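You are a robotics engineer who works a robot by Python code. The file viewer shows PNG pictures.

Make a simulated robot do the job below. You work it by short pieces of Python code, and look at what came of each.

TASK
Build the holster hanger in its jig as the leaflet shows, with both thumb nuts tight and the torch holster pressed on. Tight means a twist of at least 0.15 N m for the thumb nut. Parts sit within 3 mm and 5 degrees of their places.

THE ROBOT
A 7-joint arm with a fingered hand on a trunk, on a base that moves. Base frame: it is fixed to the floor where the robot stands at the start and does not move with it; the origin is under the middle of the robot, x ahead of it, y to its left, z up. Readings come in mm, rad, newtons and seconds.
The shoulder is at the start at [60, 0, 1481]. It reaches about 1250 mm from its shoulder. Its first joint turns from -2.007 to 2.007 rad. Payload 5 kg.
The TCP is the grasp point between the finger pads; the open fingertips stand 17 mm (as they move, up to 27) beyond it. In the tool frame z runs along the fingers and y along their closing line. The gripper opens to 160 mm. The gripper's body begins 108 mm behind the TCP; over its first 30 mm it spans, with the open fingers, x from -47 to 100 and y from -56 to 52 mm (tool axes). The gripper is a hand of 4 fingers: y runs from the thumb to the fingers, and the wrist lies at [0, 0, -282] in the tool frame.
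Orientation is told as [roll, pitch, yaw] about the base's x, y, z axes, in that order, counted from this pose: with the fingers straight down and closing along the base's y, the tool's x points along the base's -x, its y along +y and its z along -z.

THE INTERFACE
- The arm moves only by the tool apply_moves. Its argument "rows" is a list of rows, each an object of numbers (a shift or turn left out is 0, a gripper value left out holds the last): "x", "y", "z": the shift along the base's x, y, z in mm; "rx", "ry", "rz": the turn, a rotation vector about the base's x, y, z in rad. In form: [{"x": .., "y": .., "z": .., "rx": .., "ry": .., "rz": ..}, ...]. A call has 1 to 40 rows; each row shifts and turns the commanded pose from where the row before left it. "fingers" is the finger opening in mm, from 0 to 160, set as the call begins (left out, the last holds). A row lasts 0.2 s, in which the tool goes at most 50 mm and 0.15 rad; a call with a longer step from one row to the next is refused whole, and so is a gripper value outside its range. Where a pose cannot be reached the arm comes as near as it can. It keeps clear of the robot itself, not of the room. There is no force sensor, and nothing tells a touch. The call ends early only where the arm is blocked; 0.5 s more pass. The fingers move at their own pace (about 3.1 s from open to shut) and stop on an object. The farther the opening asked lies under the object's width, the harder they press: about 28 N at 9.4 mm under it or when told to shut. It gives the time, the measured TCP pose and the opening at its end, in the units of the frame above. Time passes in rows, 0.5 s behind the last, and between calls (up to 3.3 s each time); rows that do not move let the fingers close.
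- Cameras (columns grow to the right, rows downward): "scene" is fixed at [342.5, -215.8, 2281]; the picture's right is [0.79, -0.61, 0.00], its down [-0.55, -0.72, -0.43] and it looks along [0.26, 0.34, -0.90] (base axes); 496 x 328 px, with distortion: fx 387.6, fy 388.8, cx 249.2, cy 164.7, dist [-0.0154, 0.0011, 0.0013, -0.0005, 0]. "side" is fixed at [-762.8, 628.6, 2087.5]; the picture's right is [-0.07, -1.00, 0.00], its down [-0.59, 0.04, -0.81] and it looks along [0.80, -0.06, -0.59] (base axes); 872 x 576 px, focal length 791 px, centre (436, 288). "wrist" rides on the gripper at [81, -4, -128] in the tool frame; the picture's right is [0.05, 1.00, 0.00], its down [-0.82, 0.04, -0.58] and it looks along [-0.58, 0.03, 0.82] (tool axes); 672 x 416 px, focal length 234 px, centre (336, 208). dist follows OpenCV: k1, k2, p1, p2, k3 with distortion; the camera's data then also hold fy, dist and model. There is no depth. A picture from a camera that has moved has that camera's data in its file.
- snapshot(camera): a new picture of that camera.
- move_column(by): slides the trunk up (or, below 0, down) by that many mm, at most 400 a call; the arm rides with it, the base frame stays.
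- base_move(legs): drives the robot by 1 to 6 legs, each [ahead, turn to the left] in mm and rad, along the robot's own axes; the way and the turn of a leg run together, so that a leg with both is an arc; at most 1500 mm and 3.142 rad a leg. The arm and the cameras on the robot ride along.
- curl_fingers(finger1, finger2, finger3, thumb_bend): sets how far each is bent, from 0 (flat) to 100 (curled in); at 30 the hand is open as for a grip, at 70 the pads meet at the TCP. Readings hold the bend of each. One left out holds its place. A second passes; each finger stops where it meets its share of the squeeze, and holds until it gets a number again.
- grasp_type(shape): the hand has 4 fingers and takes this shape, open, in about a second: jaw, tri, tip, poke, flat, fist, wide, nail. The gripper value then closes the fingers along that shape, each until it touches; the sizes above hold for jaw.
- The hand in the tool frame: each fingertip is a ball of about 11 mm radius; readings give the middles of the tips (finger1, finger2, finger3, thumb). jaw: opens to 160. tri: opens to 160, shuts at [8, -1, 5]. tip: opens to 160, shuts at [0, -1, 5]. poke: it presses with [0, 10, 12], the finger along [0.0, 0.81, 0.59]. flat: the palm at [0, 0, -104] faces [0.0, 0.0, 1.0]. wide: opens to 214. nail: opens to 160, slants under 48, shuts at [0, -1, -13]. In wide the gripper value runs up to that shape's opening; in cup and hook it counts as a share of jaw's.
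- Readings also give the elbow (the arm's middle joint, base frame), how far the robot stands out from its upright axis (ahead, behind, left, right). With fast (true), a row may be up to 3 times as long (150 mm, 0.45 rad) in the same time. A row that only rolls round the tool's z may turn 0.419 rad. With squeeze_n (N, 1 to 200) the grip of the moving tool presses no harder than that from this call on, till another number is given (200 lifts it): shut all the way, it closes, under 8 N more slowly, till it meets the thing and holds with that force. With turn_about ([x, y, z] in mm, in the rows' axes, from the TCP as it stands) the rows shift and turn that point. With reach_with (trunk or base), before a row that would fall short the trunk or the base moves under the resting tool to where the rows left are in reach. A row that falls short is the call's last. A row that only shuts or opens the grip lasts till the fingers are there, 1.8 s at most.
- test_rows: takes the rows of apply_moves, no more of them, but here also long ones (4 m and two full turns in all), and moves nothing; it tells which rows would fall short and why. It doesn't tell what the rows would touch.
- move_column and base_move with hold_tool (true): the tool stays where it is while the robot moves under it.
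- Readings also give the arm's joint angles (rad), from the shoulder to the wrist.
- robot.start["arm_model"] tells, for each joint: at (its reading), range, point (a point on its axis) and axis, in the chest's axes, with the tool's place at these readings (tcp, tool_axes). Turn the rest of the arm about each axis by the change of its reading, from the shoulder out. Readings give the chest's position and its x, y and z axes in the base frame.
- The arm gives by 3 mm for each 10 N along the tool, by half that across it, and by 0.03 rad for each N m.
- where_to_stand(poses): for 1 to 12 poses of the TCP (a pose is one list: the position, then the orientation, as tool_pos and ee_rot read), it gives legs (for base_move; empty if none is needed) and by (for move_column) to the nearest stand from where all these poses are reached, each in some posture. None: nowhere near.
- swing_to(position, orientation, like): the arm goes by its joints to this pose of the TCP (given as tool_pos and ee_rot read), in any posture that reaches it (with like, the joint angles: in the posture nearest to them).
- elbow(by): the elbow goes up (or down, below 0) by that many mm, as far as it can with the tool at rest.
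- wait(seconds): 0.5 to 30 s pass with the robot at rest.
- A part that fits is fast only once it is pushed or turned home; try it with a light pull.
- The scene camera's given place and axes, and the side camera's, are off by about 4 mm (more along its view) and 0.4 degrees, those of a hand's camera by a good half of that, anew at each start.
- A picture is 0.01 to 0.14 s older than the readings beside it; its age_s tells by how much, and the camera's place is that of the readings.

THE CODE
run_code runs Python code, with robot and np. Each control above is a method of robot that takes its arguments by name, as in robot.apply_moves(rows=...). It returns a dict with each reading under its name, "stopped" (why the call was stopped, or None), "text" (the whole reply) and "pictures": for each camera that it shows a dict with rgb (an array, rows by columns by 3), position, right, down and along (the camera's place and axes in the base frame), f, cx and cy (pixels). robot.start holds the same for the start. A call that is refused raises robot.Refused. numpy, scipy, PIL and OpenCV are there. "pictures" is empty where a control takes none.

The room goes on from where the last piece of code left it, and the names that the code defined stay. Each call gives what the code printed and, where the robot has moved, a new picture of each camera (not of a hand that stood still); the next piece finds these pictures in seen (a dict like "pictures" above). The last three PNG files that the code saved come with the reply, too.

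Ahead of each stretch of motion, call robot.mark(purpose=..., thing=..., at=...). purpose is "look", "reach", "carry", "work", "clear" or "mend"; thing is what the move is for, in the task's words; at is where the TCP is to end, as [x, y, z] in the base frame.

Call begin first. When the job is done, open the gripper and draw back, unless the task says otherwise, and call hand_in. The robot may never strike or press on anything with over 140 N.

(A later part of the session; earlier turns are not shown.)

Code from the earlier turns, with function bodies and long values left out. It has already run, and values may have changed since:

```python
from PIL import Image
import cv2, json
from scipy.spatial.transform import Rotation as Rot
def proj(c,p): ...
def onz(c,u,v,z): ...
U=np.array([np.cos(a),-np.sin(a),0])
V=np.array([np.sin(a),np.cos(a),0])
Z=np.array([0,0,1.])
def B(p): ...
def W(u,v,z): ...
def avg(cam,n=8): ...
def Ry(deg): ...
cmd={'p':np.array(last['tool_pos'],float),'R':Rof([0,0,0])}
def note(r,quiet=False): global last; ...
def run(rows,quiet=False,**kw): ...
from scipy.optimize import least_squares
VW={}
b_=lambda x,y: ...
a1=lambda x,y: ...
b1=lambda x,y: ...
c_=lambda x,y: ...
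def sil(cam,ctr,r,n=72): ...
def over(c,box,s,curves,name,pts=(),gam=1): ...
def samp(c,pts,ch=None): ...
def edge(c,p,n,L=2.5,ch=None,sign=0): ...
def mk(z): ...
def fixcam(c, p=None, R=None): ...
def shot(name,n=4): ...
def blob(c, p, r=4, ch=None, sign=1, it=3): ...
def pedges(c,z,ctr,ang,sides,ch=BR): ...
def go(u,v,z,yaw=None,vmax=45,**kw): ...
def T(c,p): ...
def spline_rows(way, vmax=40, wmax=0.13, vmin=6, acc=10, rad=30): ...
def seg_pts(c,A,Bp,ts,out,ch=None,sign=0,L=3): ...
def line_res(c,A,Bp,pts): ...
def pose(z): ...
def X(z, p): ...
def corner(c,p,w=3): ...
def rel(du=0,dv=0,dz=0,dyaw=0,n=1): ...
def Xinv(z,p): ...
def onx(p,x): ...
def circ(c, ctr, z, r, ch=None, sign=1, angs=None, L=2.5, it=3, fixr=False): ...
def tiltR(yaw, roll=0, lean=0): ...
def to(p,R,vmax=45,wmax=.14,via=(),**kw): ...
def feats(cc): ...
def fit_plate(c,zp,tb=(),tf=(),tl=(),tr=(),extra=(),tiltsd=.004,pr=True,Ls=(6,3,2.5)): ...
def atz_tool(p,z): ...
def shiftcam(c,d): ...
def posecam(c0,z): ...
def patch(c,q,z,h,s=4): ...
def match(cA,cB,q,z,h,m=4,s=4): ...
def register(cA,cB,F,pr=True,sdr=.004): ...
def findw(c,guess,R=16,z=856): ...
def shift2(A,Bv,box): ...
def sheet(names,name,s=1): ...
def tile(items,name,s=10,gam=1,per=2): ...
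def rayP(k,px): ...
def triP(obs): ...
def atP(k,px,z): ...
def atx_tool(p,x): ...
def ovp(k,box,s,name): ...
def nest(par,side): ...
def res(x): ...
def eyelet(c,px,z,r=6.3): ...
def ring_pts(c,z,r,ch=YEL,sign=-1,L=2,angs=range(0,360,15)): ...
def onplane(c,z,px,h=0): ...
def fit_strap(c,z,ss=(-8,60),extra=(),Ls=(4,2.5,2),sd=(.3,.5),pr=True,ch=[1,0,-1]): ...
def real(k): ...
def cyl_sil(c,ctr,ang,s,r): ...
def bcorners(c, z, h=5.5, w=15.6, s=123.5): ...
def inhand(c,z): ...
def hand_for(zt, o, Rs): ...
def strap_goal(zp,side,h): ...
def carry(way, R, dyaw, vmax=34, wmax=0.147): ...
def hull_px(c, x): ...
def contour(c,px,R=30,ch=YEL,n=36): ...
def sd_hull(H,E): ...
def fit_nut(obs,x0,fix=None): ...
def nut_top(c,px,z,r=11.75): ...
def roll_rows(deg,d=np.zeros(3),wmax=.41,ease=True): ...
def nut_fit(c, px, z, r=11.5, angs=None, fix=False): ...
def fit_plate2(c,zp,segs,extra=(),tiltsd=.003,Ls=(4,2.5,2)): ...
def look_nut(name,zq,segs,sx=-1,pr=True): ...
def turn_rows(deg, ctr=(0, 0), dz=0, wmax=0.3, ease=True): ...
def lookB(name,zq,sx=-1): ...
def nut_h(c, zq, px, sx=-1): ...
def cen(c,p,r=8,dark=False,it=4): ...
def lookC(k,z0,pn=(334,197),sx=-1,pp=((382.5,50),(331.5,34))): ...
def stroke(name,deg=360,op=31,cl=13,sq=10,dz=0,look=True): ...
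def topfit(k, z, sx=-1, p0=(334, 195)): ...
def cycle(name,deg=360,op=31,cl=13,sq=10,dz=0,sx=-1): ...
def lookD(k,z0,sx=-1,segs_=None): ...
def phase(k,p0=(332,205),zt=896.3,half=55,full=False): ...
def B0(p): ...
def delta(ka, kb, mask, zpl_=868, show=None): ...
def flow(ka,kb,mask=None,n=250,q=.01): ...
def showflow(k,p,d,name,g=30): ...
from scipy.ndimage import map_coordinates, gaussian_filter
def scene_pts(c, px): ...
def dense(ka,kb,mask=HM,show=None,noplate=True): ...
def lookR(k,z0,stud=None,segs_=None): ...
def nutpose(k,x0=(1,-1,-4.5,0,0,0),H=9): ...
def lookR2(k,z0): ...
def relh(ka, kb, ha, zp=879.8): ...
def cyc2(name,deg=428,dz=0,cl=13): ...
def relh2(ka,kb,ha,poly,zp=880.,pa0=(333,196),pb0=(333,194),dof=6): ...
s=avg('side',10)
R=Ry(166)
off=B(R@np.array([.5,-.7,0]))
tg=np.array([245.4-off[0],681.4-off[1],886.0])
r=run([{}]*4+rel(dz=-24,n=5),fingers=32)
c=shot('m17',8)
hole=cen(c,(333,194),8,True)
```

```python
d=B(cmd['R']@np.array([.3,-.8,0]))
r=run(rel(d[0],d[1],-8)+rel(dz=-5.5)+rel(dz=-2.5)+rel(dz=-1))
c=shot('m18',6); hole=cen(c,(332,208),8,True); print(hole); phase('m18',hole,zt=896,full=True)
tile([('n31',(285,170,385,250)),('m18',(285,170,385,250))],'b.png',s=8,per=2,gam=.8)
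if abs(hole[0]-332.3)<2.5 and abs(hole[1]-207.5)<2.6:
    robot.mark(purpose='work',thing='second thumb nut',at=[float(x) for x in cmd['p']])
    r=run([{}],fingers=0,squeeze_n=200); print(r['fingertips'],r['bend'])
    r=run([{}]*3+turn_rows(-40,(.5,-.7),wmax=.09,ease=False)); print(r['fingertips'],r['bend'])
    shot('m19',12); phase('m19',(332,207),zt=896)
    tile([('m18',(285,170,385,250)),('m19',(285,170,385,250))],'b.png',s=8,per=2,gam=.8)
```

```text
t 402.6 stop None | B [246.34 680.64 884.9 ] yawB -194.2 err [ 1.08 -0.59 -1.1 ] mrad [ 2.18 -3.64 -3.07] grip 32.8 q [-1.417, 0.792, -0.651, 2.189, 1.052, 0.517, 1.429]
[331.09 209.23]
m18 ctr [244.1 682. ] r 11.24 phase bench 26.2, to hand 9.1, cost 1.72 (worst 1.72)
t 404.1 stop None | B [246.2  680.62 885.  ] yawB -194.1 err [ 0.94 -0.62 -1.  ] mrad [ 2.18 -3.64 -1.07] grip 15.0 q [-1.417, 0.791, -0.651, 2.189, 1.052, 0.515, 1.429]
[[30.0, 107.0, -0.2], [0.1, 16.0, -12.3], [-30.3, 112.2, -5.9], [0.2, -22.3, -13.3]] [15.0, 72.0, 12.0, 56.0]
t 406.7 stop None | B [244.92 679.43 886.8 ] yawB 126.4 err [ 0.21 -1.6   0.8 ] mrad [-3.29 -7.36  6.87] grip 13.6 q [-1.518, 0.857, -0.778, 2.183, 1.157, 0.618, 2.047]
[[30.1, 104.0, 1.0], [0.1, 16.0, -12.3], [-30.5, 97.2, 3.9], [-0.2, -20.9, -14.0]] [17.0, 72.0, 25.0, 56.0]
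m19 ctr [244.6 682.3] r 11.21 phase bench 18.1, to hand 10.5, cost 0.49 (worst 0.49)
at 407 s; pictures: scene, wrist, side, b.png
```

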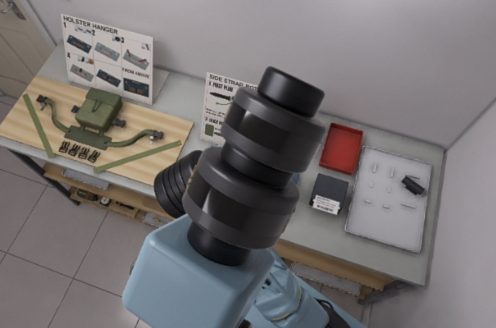

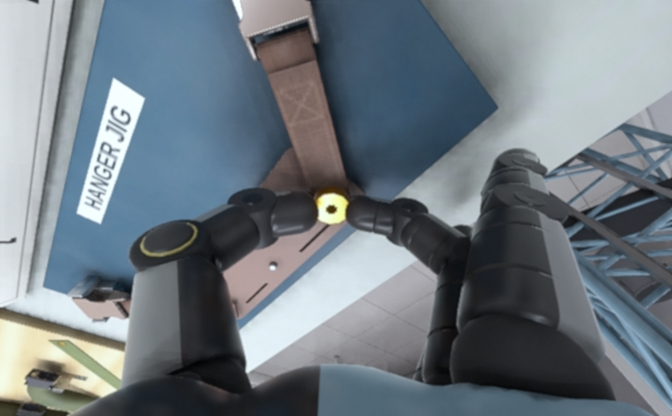

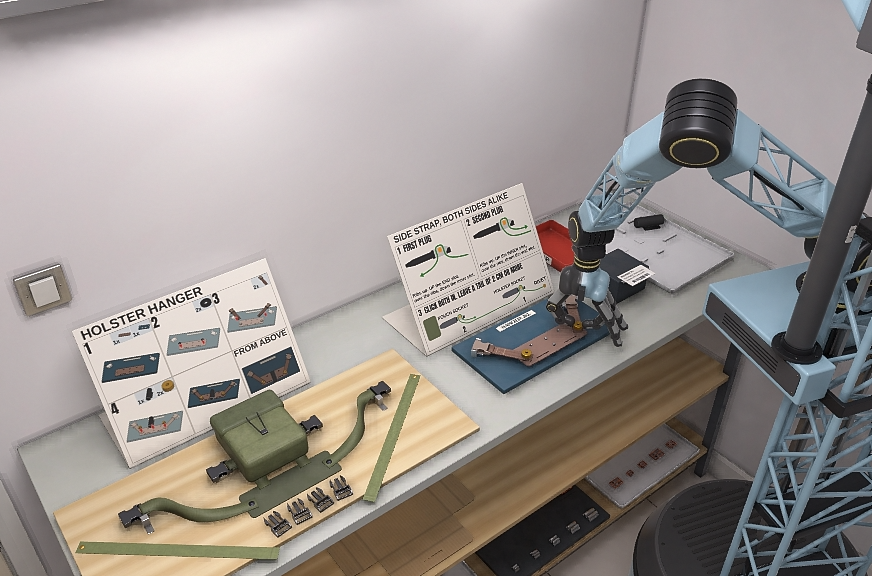

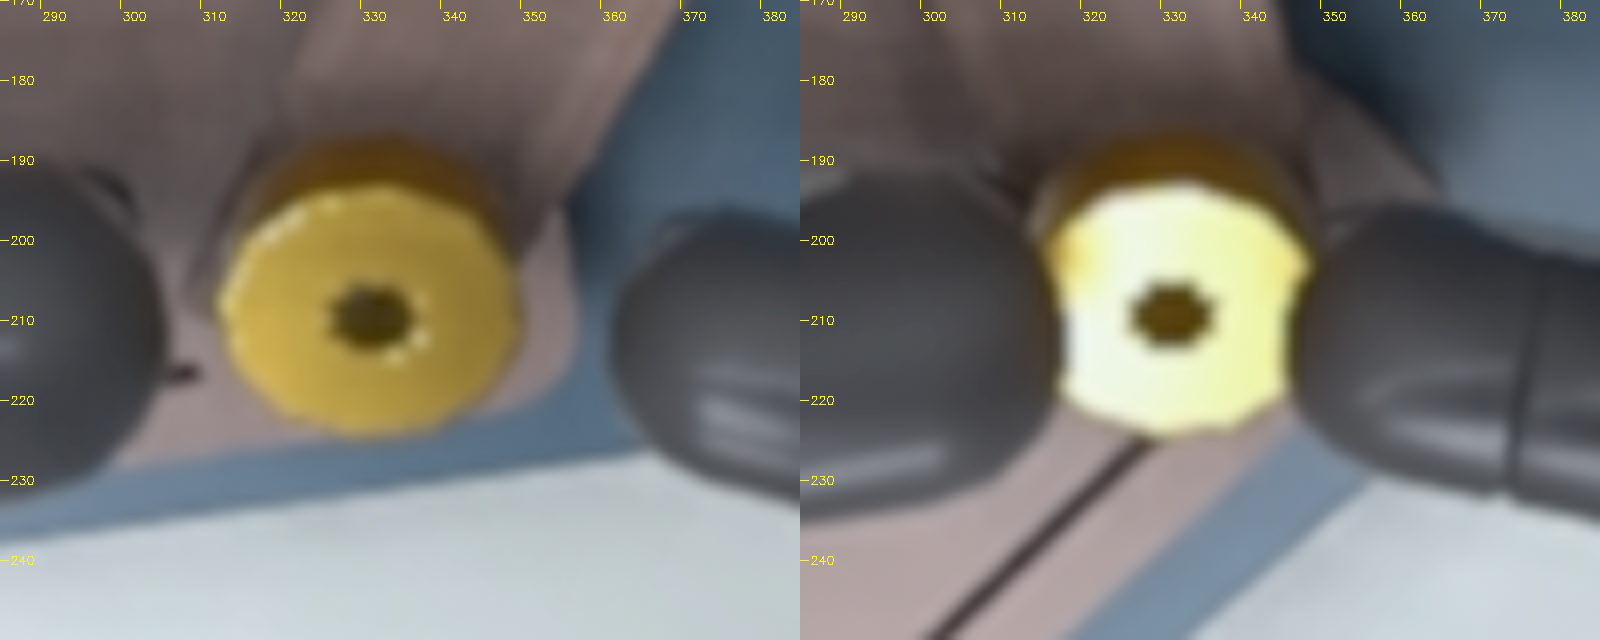

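```python
r=run([{}],fingers=34); shot('m20',12); phase('m20',(331,209),zt=896,full=True)
dense('m19','m20',show='a.png')
```

```text
t 408.4 stop None | B [246.54 681.47 886.9 ] yawB 125.9 err [1.83 0.45 0.9 ] mrad [ 1.76 -2.43 -1.12] grip 34.6 q [-1.517, 0.855, -0.777, 2.187, 1.168, 0.607, 2.046]
m20 ctr [244.2 680.8] r 11.18 phase bench 17.1, to hand 9.5, cost 0.78 (worst 0.80)
m19 -> m20 27540 px: shift [0.44, 1.52, -0.16] turn mrad [7.95, 2.26, -9.93] med res 0.79
at 408 s; pictures: scene, wrist, side, a.png
```

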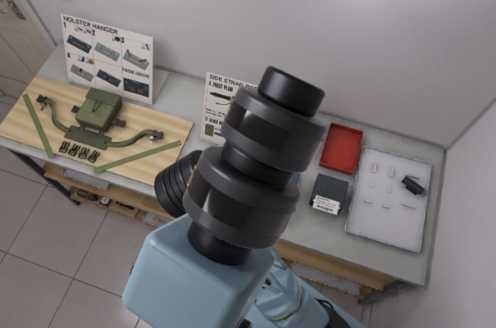

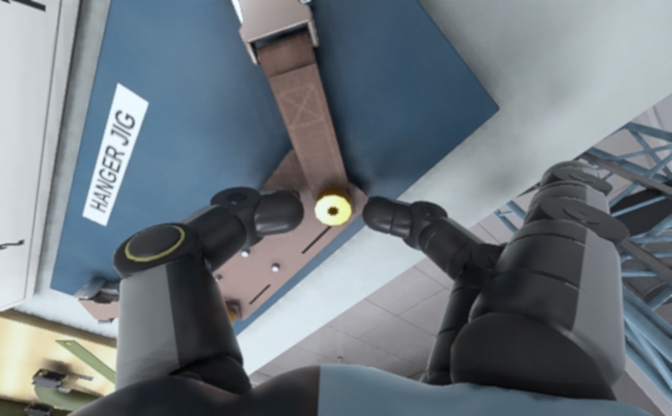

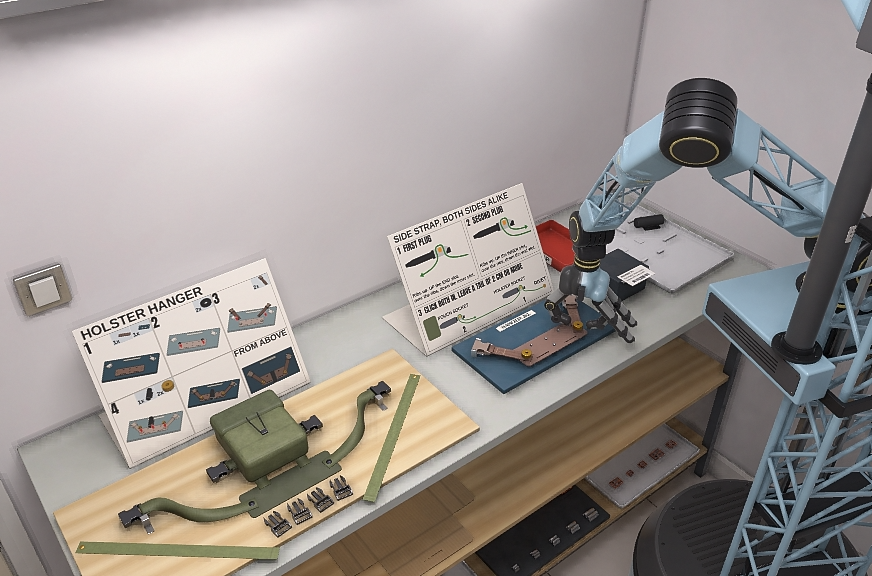

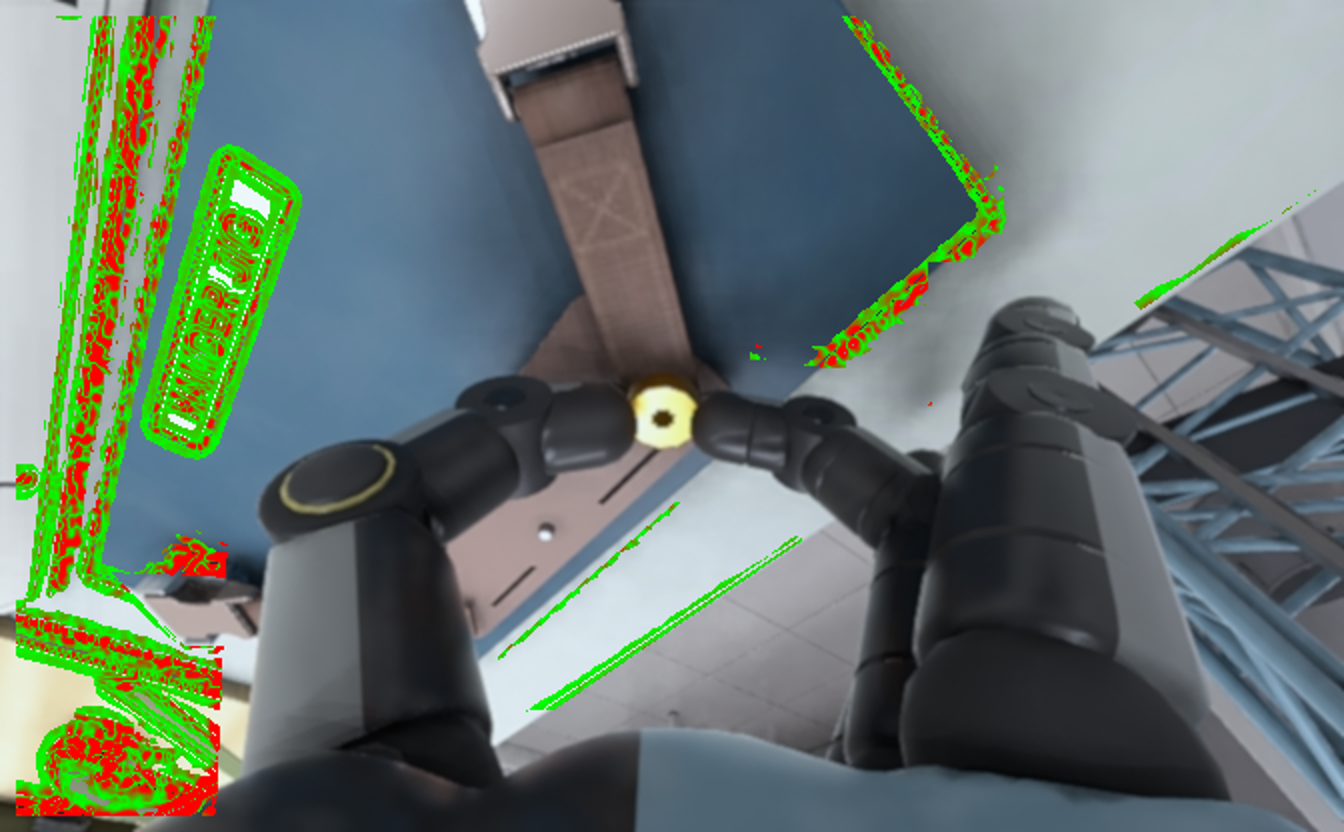

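```python
items=[]
for k,v in VW.items():
    if v['rgb'].shape[1]!=672 or 'cp' not in v: continue
    c=fixcam(v); P=W(789,905,870)
    if (P-c['position'])@c['along']<30: continue
    p=proj(c,P)[0]; d=np.linalg.norm(P-c['position'])
    if 30<p[0]<642 and 25<p[1]<391 and d<420: items.append((k,p,d))
print([(k,int(d)) for k,p,d in items])
ims=[]
for k,p,d in items:
    r=int(np.clip(234*70/d*1.3,30,120)); im=np.pad(VW[k]['rgb'].astype(np.uint8),((130,130),(130,130),(0,0)))[int(p[1])+130-r:int(p[1])+130+r,int(p[0])+130-r:int(p[0])+130+r]
    im=(255*(cv2.resize(im,(240,240),interpolation=cv2.INTER_CUBIC)/255.)**.6).astype(np.uint8); cv2.putText(im,k,(4,16),0,.6,(255,255,0),2); ims.append(im)
while len(ims)%7: ims.append(ims[0]*0)
Image.fromarray(np.vstack([np.hstack(ims[i:i+7]) for i in range(0,len(ims),7)])).save('a.png')
```

```text
[('tray2', 267), ('tray3', 255), ('tray4', 256), ('tray5', 259), ('tray6', 259), ('w0', 197), ('w1', 136), ('w2', 125), ('w3', 117), ('w4', 118), ('w5', 111), ('w6', 121), ('w7', 113), ('w8', 121), ('w9', 126), ('w10', 119), ('w11', 119), ('w12', 124), ('w13', 115), ('w14', 141), ('x0', 210), ('x1', 201), ('x2', 226), ('x3', 209), ('x4_0', 229), ('x4_1', 254), ('x5', 274), ('x6', 231), ('x7', 226), ('x8', 241), ('s1', 266), ('s2', 266), ('s3', 237), ('s4', 227), ('s5', 229), ('s6', 218), ('s7', 218), ('s8', 226), ('s9', 228), ('s10', 273), ('s11', 233), ('s12', 231), ('s13', 231), ('s14', 240), ('s15', 246), ('s16', 224), ('s17', 222), ('t0', 223), ('t1', 200), ('t2', 217), ('n0', 288), ('n1', 260), ('n2', 258), ('n3', 271), ('n4', 216), ('m0', 340), ('m1', 323), ('m2', 335)]
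at 408 s; pictures: none, as the robot has not moved
```

```python
rows_=[np.hstack(ims[i:i+7]) for i in range(0,len(ims),7)]
Image.fromarray(np.vstack(rows_[:4])).save('a.png'); Image.fromarray(np.vstack(rows_[4:])).save('b.png')
```

```text
at 408 s; pictures: a.png, b.png
```

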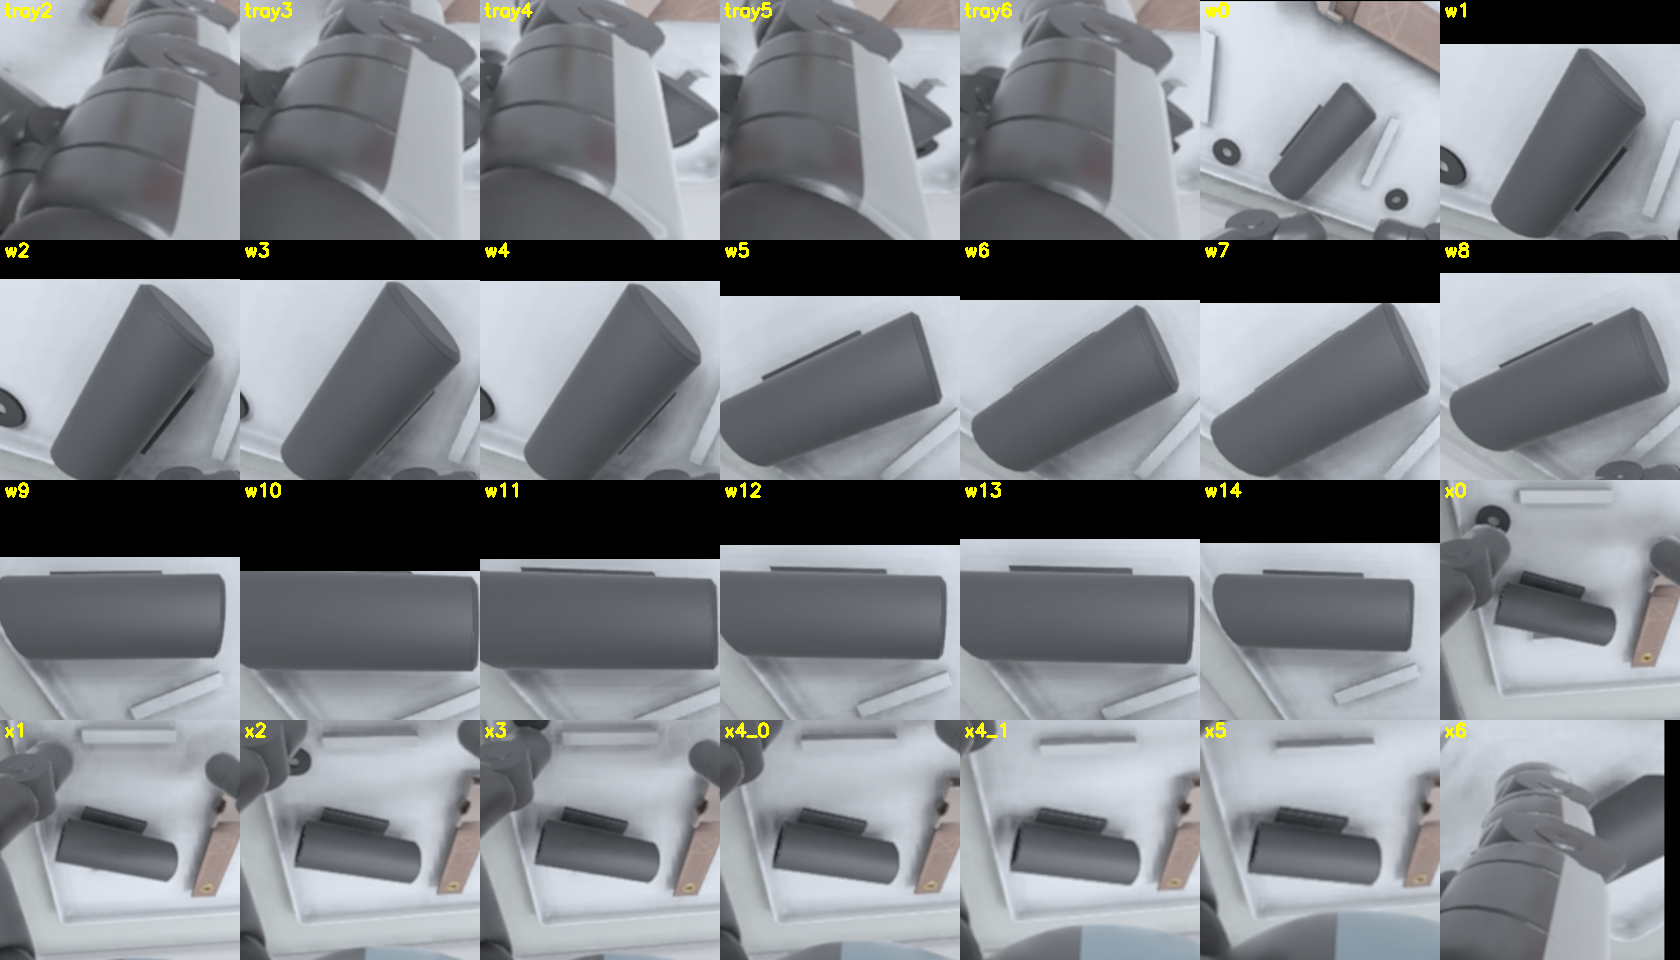

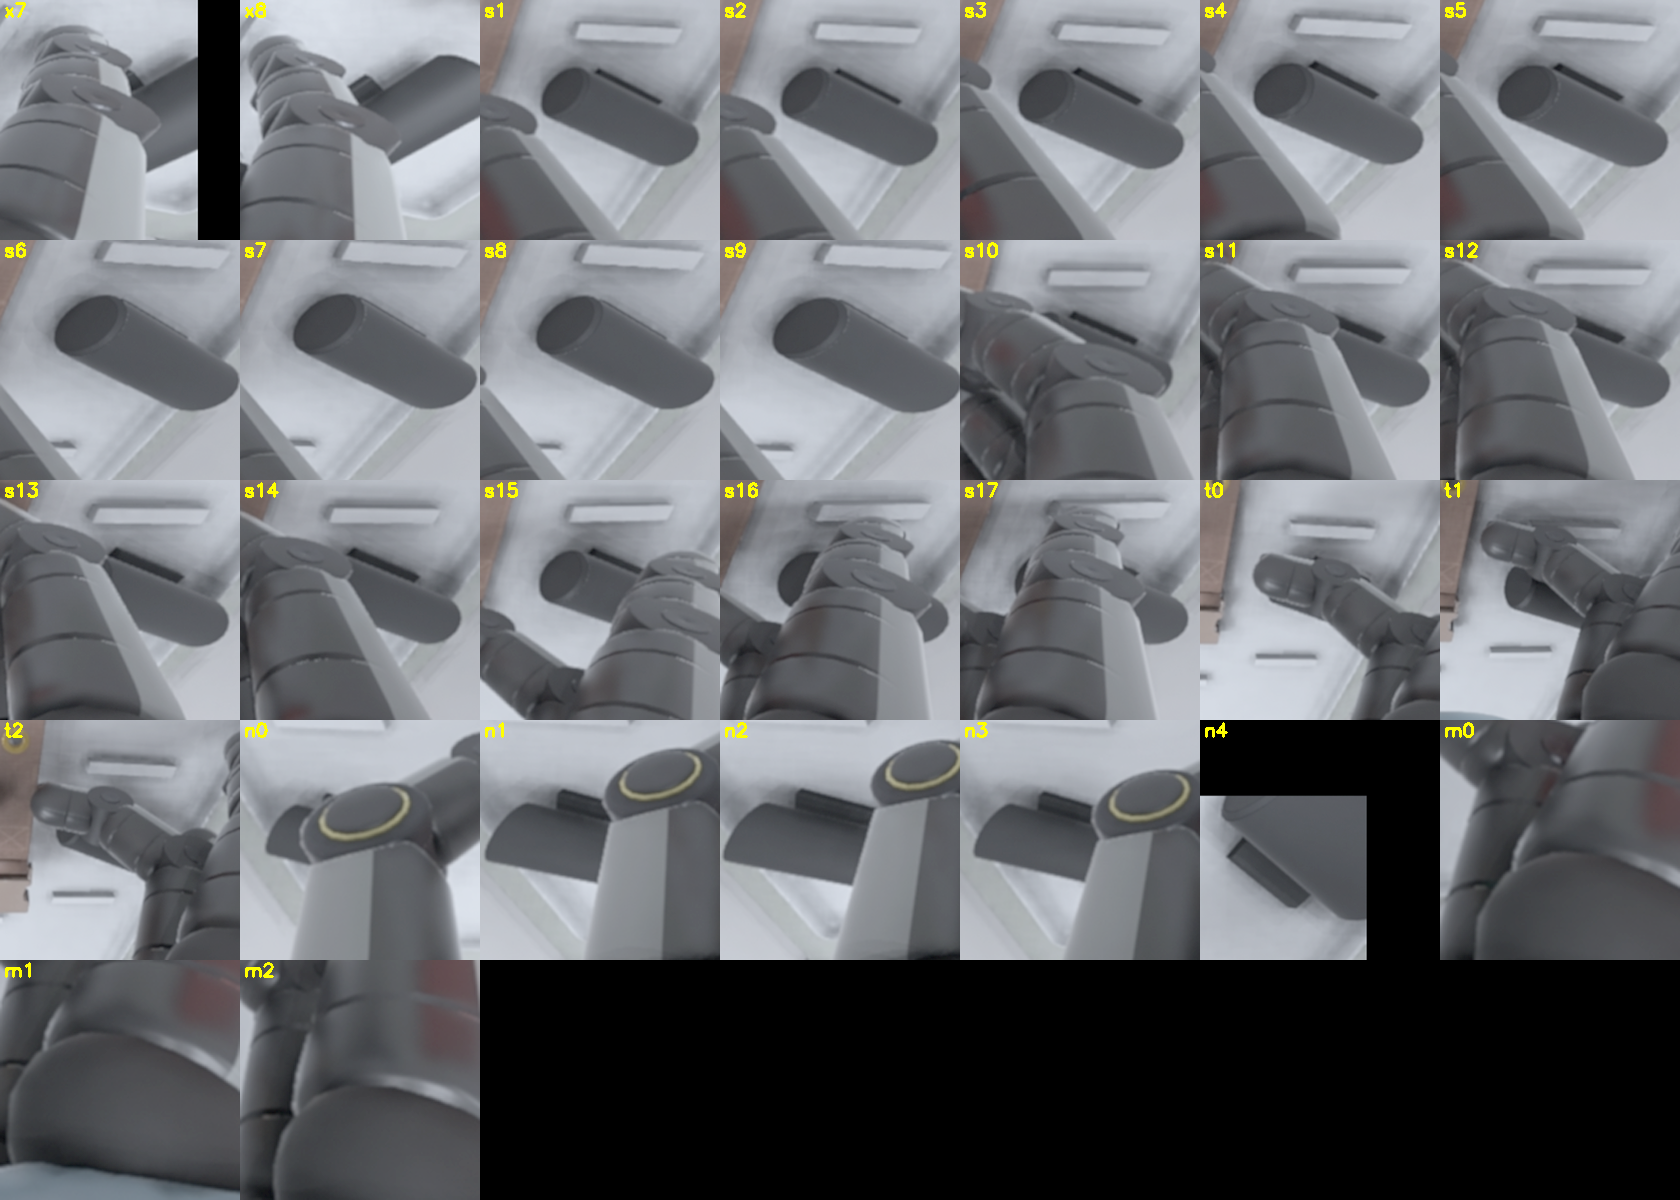

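```python
def hol_pts(g):
    L,r,za,off,bl,bw,bh=g
    t=np.linspace(0,2*np.pi,72,endpoint=False)
    cyl=np.vstack([np.stack([np.full(72,s*L/2),r*np.cos(t),za+r*np.sin(t)],1) for s in(-1,1)])
    box=np.array([[off+a*bl/2,b*bw/2,h] for a in(-1,1) for b in(-1,1) for h in(0,bh)])
    return cyl,box   # x: toward the open end
def place_(pts,pose):
    q=Rot.from_rotvec([0,0,pose[3]]).apply(pts)+pose[:3]; return q[:,0:1]*U+q[:,1:2]*V+q[:,2:3]*Z
def sdist(hull,p):
    a=hull; b=np.roll(hull,-1,0); e=b-a; l=np.linalg.norm(e,axis=1); k=l>1e-6; a,e,l=a[k],e[k],l[k]
    w=p[:,None]-a[None]; t=np.clip((w*e).sum(2)/l**2,0,1); d=np.linalg.norm(w-t[...,None]*e,axis=2).min(1)
    cr=e[None,:,0]*w[...,1]-e[None,:,1]*w[...,0]; ins=(cr>=0).all(1)|(cr<=0).all(1); return np.where(ins,-d,d)
from scipy.spatial import ConvexHull
def sil(c,g,pose,pts,tf=place_):
    ds=[]
    for P in hol_pts(g):
        q=proj(c,tf(P,pose)); ds.append(sdist(q[ConvexHull(q).vertices],pts))
    return np.minimum(*ds)
def contour(k,P,thr=None,n=130):
    c=fixcam(VW[k]); g=VW[k]['rgb'].astype(np.float32).mean(2); S=4
    G=cv2.resize(g,None,fx=S,fy=S,interpolation=cv2.INTER_CUBIC); p=proj(c,P)[0]; pi=(p*S).astype(int)
    inside=np.median(G[pi[1]-8:pi[1]+8,pi[0]-8:pi[0]+8]); thr=thr or (inside+150)/2-8
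    nl,lab=cv2.connectedComponents((G<thr).astype(np.uint8)); m=(lab==lab[pi[1],pi[0]]).astype(np.uint8)
    ct=max(cv2.findContours(m,cv2.RETR_EXTERNAL,cv2.CHAIN_APPROX_NONE)[0],key=len)[:,0].astype(float)
    ct=(ct+.5)/S-.5; ct=ct[(ct[:,1]>2)&(ct[:,0]<669)&(ct[:,0]>2)]
    d=np.linalg.norm(P-c['position']); ct=ct[np.linalg.norm(ct-p,axis=1)<234*62/((P-c['position'])@c['along'])*1.35]
    return c,ct[np.linspace(0,len(ct)-1,n).astype(int)]
g0=np.array([85,15,17,6,48,26,6.])
views=['w0','w1','w5','w8','w12','w14','x1','x2','x4_0','x5','s1','s3']; D={}
for k in views:
    c,ct=contour(k,W(792,907,875)); best=None
    for hd in(-.35,-.2):
        f=least_squares(lambda x:sil(c,g0,np.array([x[0],x[1],856,x[2]]),ct),[792,907,hd],loss='soft_l1',x_scale=[1,1,.02])
        if best is None or f.cost<best.cost: best=f
    D[k]=(c,ct,best.x); print(k,best.x[:2],np.degrees(best.x[2]).round(1),round(best.cost,1))
def res(x):
    g=x[:7]; out=[]
    for i,k in enumerate(views):
        p=x[7+4*i:11+4*i]; out+=[sil(D[k][0],g,p,D[k][1])/.4,[(p[2]-856)/.4]]
    return np.concatenate(out+[[(g[6]-6)/3]])
x0=np.r_[g0,np.concatenate([[D[k][2][0],D[k][2][1],856,D[k][2][2]] for k in views])]
f=least_squares(res,x0,loss='cauchy',x_scale=np.r_[np.ones(7),np.tile([1,1,1,.02],len(views))],max_nfev=25); gh=f.x[:7]; print('L r za off bl bw bh',gh,'med',np.median(abs(f.fun))*.4)
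ims=[]
for i,k in enumerate(views):
    c=D[k][0]; pose=f.x[7+4*i:11+4*i]; q=[proj(c,place_(P,pose)) for P in hol_pts(gh)]; lo=np.vstack(q).min(0)-8; sz=(np.vstack(q).max(0)+8-lo).max(); s=400/sz
    im=cv2.warpAffine((255*(VW[k]['rgb']/255.)**.6).astype(np.uint8),np.array([[s,0,-lo[0]*s],[0,s,-lo[1]*s]]),(400,400),flags=cv2.INTER_CUBIC)
    for a in q: cv2.polylines(im,[((a[ConvexHull(a).vertices]-lo)*s).astype(np.int32)],True,(0,255,0),1)
    for a in D[k][1]: cv2.circle(im,tuple(((a-lo)*s).astype(int)),1,(255,0,0),-1)
    cv2.putText(im,k,(4,16),0,.6,(255,255,0),2); ims.append(im)
Image.fromarray(np.vstack([np.hstack(ims[i:i+4]) for i in range(0,12,4)])).save('a.png')
```

```text
w0 [805.54 910.11] -21.8 172.4
w1 [808.89 920.38] -1.8 3826.6
w5 [802.14 911.51] -21.7 688.7
w8 [796.56 912.37] -21.2 599.0
w12 [790.96 910.52] -20.3 616.1
w14 [789.89 910.94] -20.4 513.5
x1 [802.63 902.91] -24.2 1968.5
x2 [794.33 907.22] -25.5 397.9
x4_0 [795.46 906.72] -25.7 377.0
x5 [794.56 908.19] -24.9 266.0
s1 [793.26 915.02] -18.9 416.7
s3 [792.46 914.32] -18.7 518.9
L r za off bl bw bh [84.35 17.53 18.38  4.19 50.6  27.57  6.  ] med 1.4017598258077848
at 408 s; pictures: a.png
```

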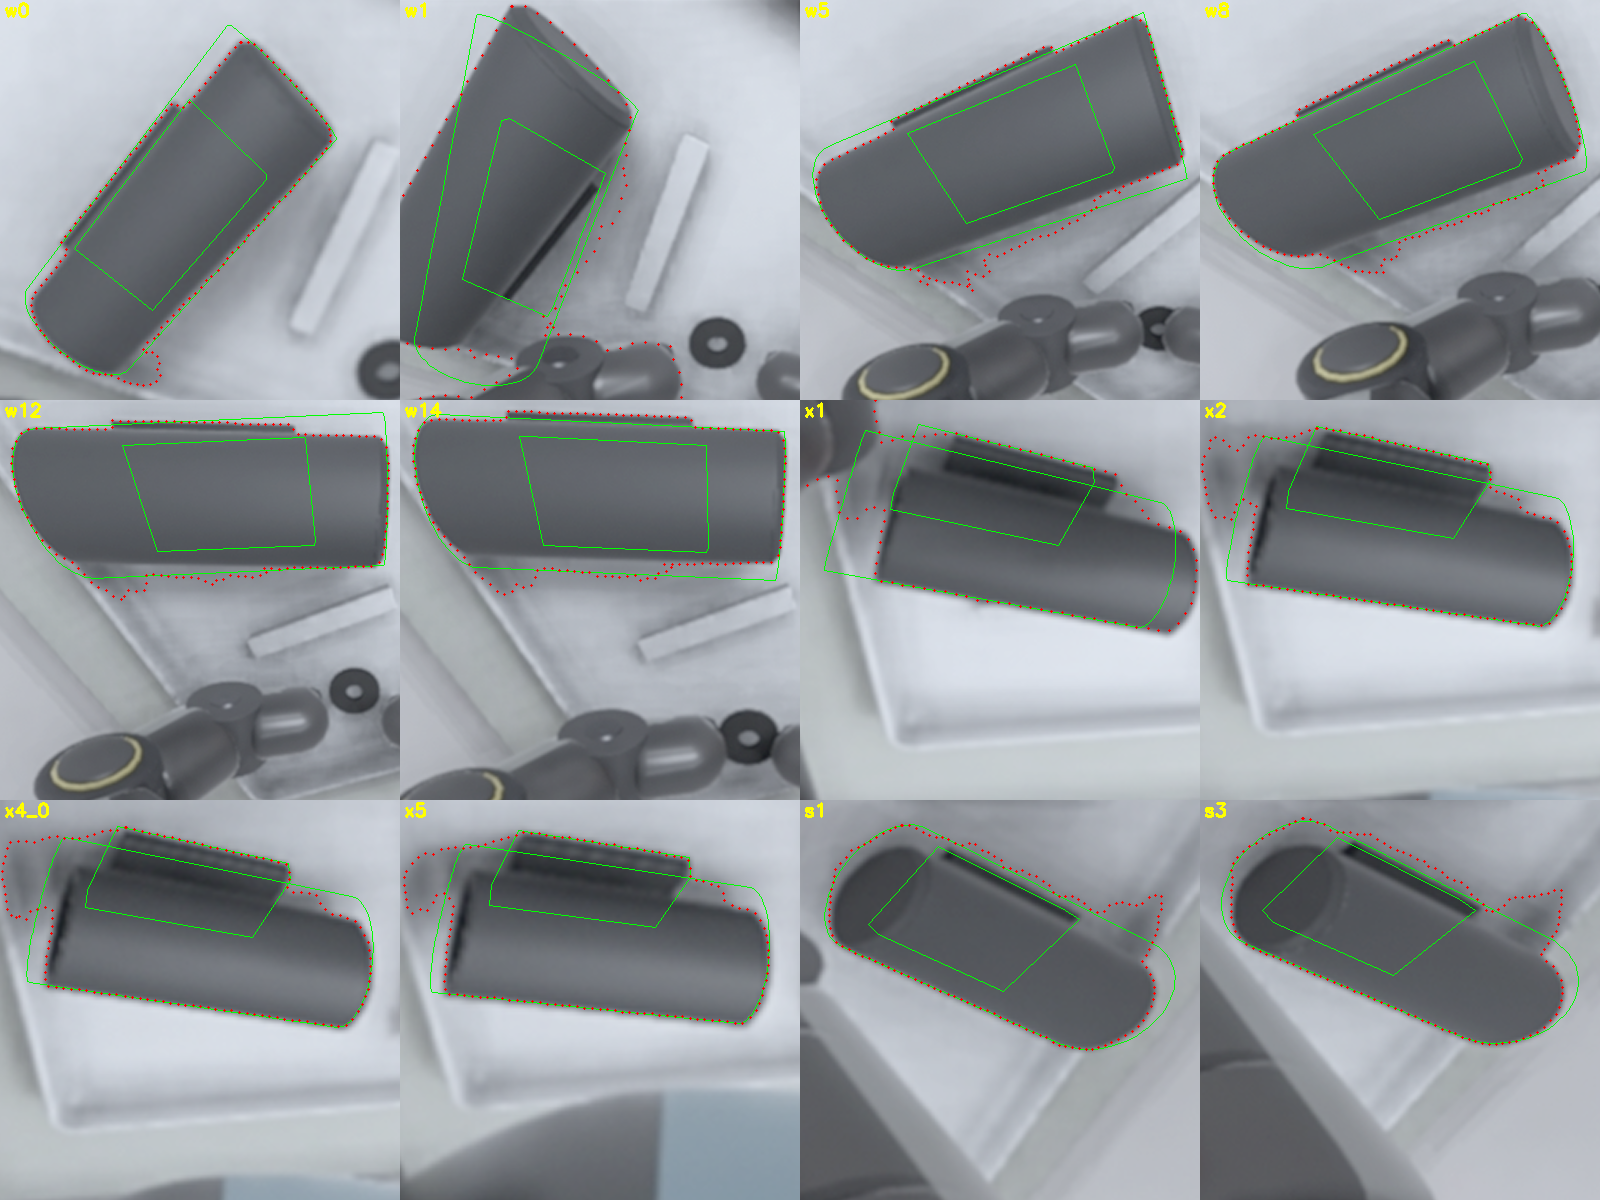

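```python
def outline_pts(c,g,pose,tf=place_,step=2.5):
    H=[]
    for P in hol_pts(g):
        q=proj(c,tf(P,pose)); H.append(q[ConvexHull(q).vertices])
    pts=[];ns=[]
    for i,h in enumerate(H):
        h2=np.vstack([h,h[:1]]); s=np.r_[0,np.cumsum(np.linalg.norm(np.diff(h2,axis=0),axis=1))]; ss=np.arange(0,s[-1],step)
        f_=lambda t:np.stack([np.interp(t%s[-1],s,h2[:,0]),np.interp(t%s[-1],s,h2[:,1])],1)
        p=f_(ss); t=f_(ss+.5)-f_(ss-.5); n=np.stack([t[:,1],-t[:,0]],1); n/=np.linalg.norm(n,axis=1)[:,None]
        n*=np.sign(((p-h.mean(0))*n).sum(1))[:,None]; k=(sdist(H[1-i],p)>.8)&(p[:,1]>4)&(p[:,1]<411)&(p[:,0]>4)&(p[:,0]<667); pts.append(p[k]); ns.append(n[k])
    return np.vstack(pts),np.vstack(ns)
def snap_edges(k,p,n,L=3,mind=8):
    g=gaussian_filter(VW[k]['rgb'].astype(float).mean(2),.5); s=np.arange(-L,L+.01,.1)
    v=map_coordinates(g,[p[:,1:2]+n[:,1:2]*s,p[:,0:1]+n[:,0:1]*s],order=3,mode='nearest'); d=np.gradient(v,axis=1)*10; i=d.argmax(1); m=d.max(1)
    ok=(m>mind)&(i>0)&(i<len(s)-1); return (p+n*s[i][:,None])[ok]
g=np.array([80,14,24,4,46,30,9.]); poses={}
for k in views:
    c,ct=contour(k,W(792,907,880),thr=66); 
    f=least_squares(lambda x:sil(c,g,np.array([x[0],x[1],856,x[2]]),ct),[792,907,-.36],loss='soft_l1',x_scale=[1,1,.02]); D[k]=(c,ct,f.x); poses[k]=np.array([f.x[0],f.x[1],856,f.x[2]])
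x=np.r_[g,np.concatenate([poses[k] for k in views])]
for it in range(4):
    f=least_squares(res,x,loss='cauchy' if it else 'soft_l1',x_scale=np.r_[np.ones(7),np.tile([1,1,1,.02],len(views))],max_nfev=12); x=f.x; print(x[:7],np.median(abs(f.fun))*.4)
    for i,k in enumerate(views):
        p,n=outline_pts(D[k][0],x[:7],x[7+4*i:11+4*i]); D[k]=(D[k][0],snap_edges(k,p,n,L=3 if it<2 else 2),None)
gh=x[:7]; xh=x.copy()
def show_h(k,c,pose,pts,tf=place_,S=400,g=None):
    q=[proj(c,tf(P,pose)) for P in hol_pts(gh if g is None else g)]; lo=np.vstack(q).min(0)-8; sz=(np.vstack(q).max(0)+8-lo).max(); s=S/sz
    im=cv2.warpAffine((255*(VW[k]['rgb']/255.)**.6).astype(np.uint8),np.array([[s,0,-lo[0]*s],[0,s,-lo[1]*s]]),(S,S),flags=cv2.INTER_CUBIC)
    for a in q: cv2.polylines(im,[((a[ConvexHull(a).vertices]-lo)*s).astype(np.int32)],True,(0,255,0),1)
    for a in pts: cv2.circle(im,tuple(((a-lo)*s).astype(int)),1,(255,0,0),-1)
    cv2.putText(im,k,(4,16),0,.6,(255,255,0),2); return im
ims=[show_h(k,D[k][0],x[7+4*i:11+4*i],D[k][1]) for i,k in enumerate(views)]
Image.fromarray(np.vstack([np.hstack(ims[i:i+4]) for i in range(0,12,4)])).save('a.png')
print(x[7:].reshape(-1,4)*[1,1,1,57.3])
```

```text
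[81.24 14.48 28.22 14.2  54.94 29.87  6.08] 1.3425239783054284
[81.18 14.6  28.99 14.81 55.19 31.36  5.65] 0.12442104543302142
[80.9  14.63 29.26 15.   55.28 30.85  5.54] 0.14256024030299388
[80.19 14.48 29.53 16.64 54.92 31.97  4.62] 0.10235774170934016
[[ 801.49  909.93  853.67  -22.68]
 [ 815.41  917.06  870.91  -12.29]
 [ 799.14  911.96  849.5   -21.96]
 [ 793.38  913.04  848.39  -21.37]
 [ 787.91  911.15  852.1   -20.27]
 [ 787.2   911.23  852.2   -20.31]
 [ 791.33  905.37  849.22  -20.51]
 [ 836.44  879.71  869.27 -107.24]
 [ 834.39  972.66  862.74  -58.32]
 [ 828.19  988.25  857.16  -13.88]
 [ 786.19  914.3   853.32  -20.49]
 [ 786.99  913.14  851.2   -20.55]]
at 408 s; pictures: a.png
```

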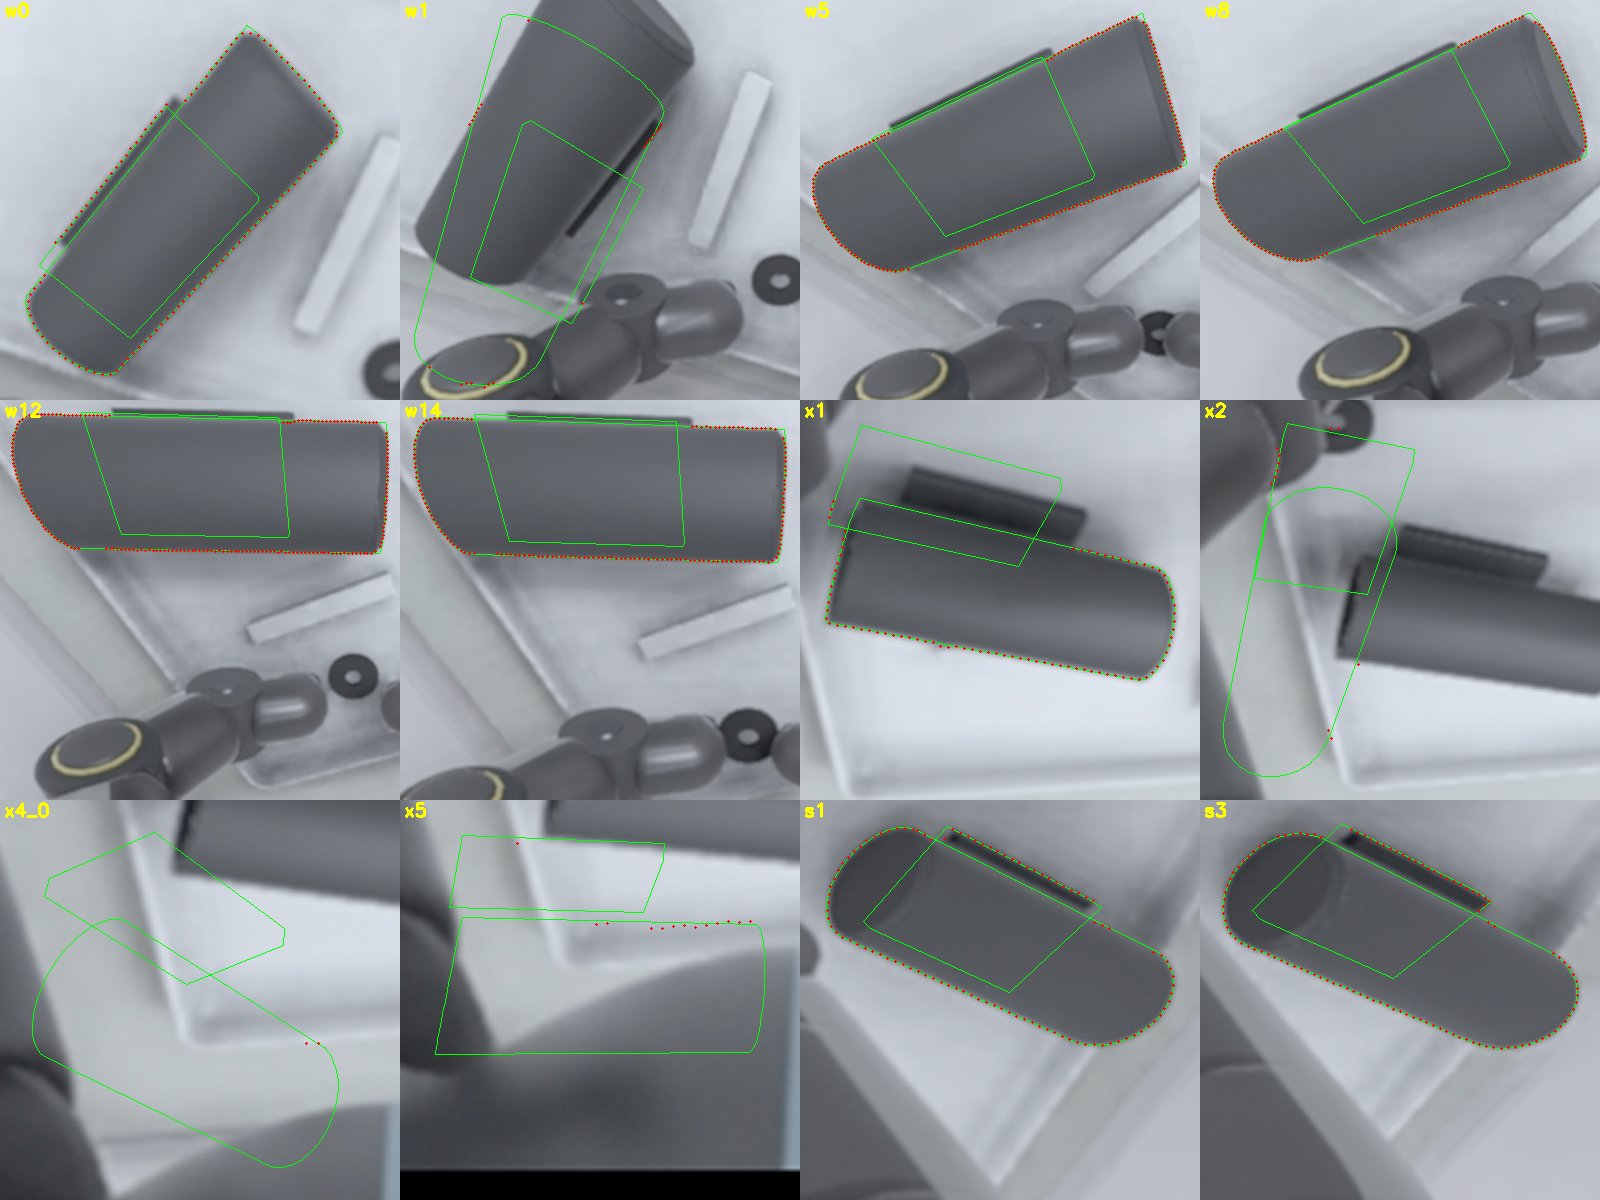

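```python
init={'w0':(803,910,-22.5),'w5':(800.5,912,-22),'w8':(795,913,-21.4),'w12':(789,911,-20.3),'w14':(788.5,911,-20.3),'x1':(790,909,-20.5),'x2':(790,909,-20.5),'x4_0':(790,909,-20.5),'x5':(790,909,-20.5),'s1':(788,914,-20.5),'s3':(788,913,-20.5),'w1':(803,910,-22.5)}
views=list(init)
def grid_pose(k,g,p0):
    c=fixcam(VW[k]); G=gaussian_filter(VW[k]['rgb'].astype(float).mean(2),.8); best=None
    for du in np.arange(-6,6.1,1):
        for dv in np.arange(-6,6.1,1):
            pose=np.array([p0[0]+du,p0[1]+dv,856,np.radians(p0[2])]); p,n=outline_pts(c,g,pose,step=4)
            a=p+n*1.2; b=p-n*1.2; sc_=(map_coordinates(G,[a[:,1],a[:,0]],order=1)-map_coordinates(G,[b[:,1],b[:,0]],order=1)).mean()
            if best is None or sc_>best[0]: best=(sc_,pose)
    return c,best[1]
g=np.array([78,14,23,5,46,30,4.]); x=[g]
for k in views: c,p=grid_pose(k,g,init[k]); D[k]=(c,None,None); x.append(p)
x=np.concatenate(x)
def res(x):
    g=x[:7]; out=[]
    for i,k in enumerate(views):
        p=x[7+4*i:11+4*i]; r_=sil(D[k][0],g,p,D[k][1])/.3; out+=[np.sign(r_)*np.sqrt(np.log1p(r_**2)),[(p[2]-856)/.3]]
    return np.concatenate(out+[[(g[6]-4)/2]])
for it in range(5):
    for i,k in enumerate(views):
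        p,n=outline_pts(D[k][0],x[:7],x[7+4*i:11+4*i]); D[k]=(D[k][0],snap_edges(k,p,n,L=4 if it<2 else 2.5),None)
    f=least_squares(res,x,x_scale=np.r_[np.ones(7),np.tile([1,1,1,.02],len(views))],max_nfev=10); x=f.x; print(x[:7],np.median(abs(f.fun)))
gh=x[:7]; xh=x.copy()
ims=[show_h(k,D[k][0],x[7+4*i:11+4*i],D[k][1]) for i,k in enumerate(views)]
Image.fromarray(np.vstack([np.hstack(ims[i:i+4]) for i in range(0,12,4)])).save('a.png')
print(x[7:].reshape(-1,4)*[1,1,1,57.3])
```

```text
[82.71 14.94 19.76  6.92 48.82 34.71  3.94] 0.27888783897129404
[83.23 15.02 19.77  7.2  48.71 34.9   4.45] 0.306475696494902
[83.21 15.02 19.79  7.21 48.58 34.88  4.6 ] 0.3200982860167305
[83.21 15.02 19.79  7.19 48.64 34.89  4.51] 0.3240963909318249
[83.21 15.02 19.79  7.2  48.59 34.89  4.55] 0.3234873523687351
[[803.96 910.04 856.02 -22.4 ]
 [800.78 911.75 855.62 -21.95]
 [795.33 912.61 854.6  -21.36]
 [789.19 911.11 857.77 -20.27]
 [788.57 911.23 857.19 -20.3 ]
 [791.07 910.62 854.64 -20.52]
 [790.44 911.2  855.88 -20.47]
 [791.52 911.25 855.56 -20.59]
 [792.4  911.75 855.03 -20.69]
 [792.25 910.74 856.38 -20.5 ]
 [792.6  909.78 856.12 -20.49]
 [802.46 910.87 857.01 -22.46]]
at 408 s; pictures: a.png
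```

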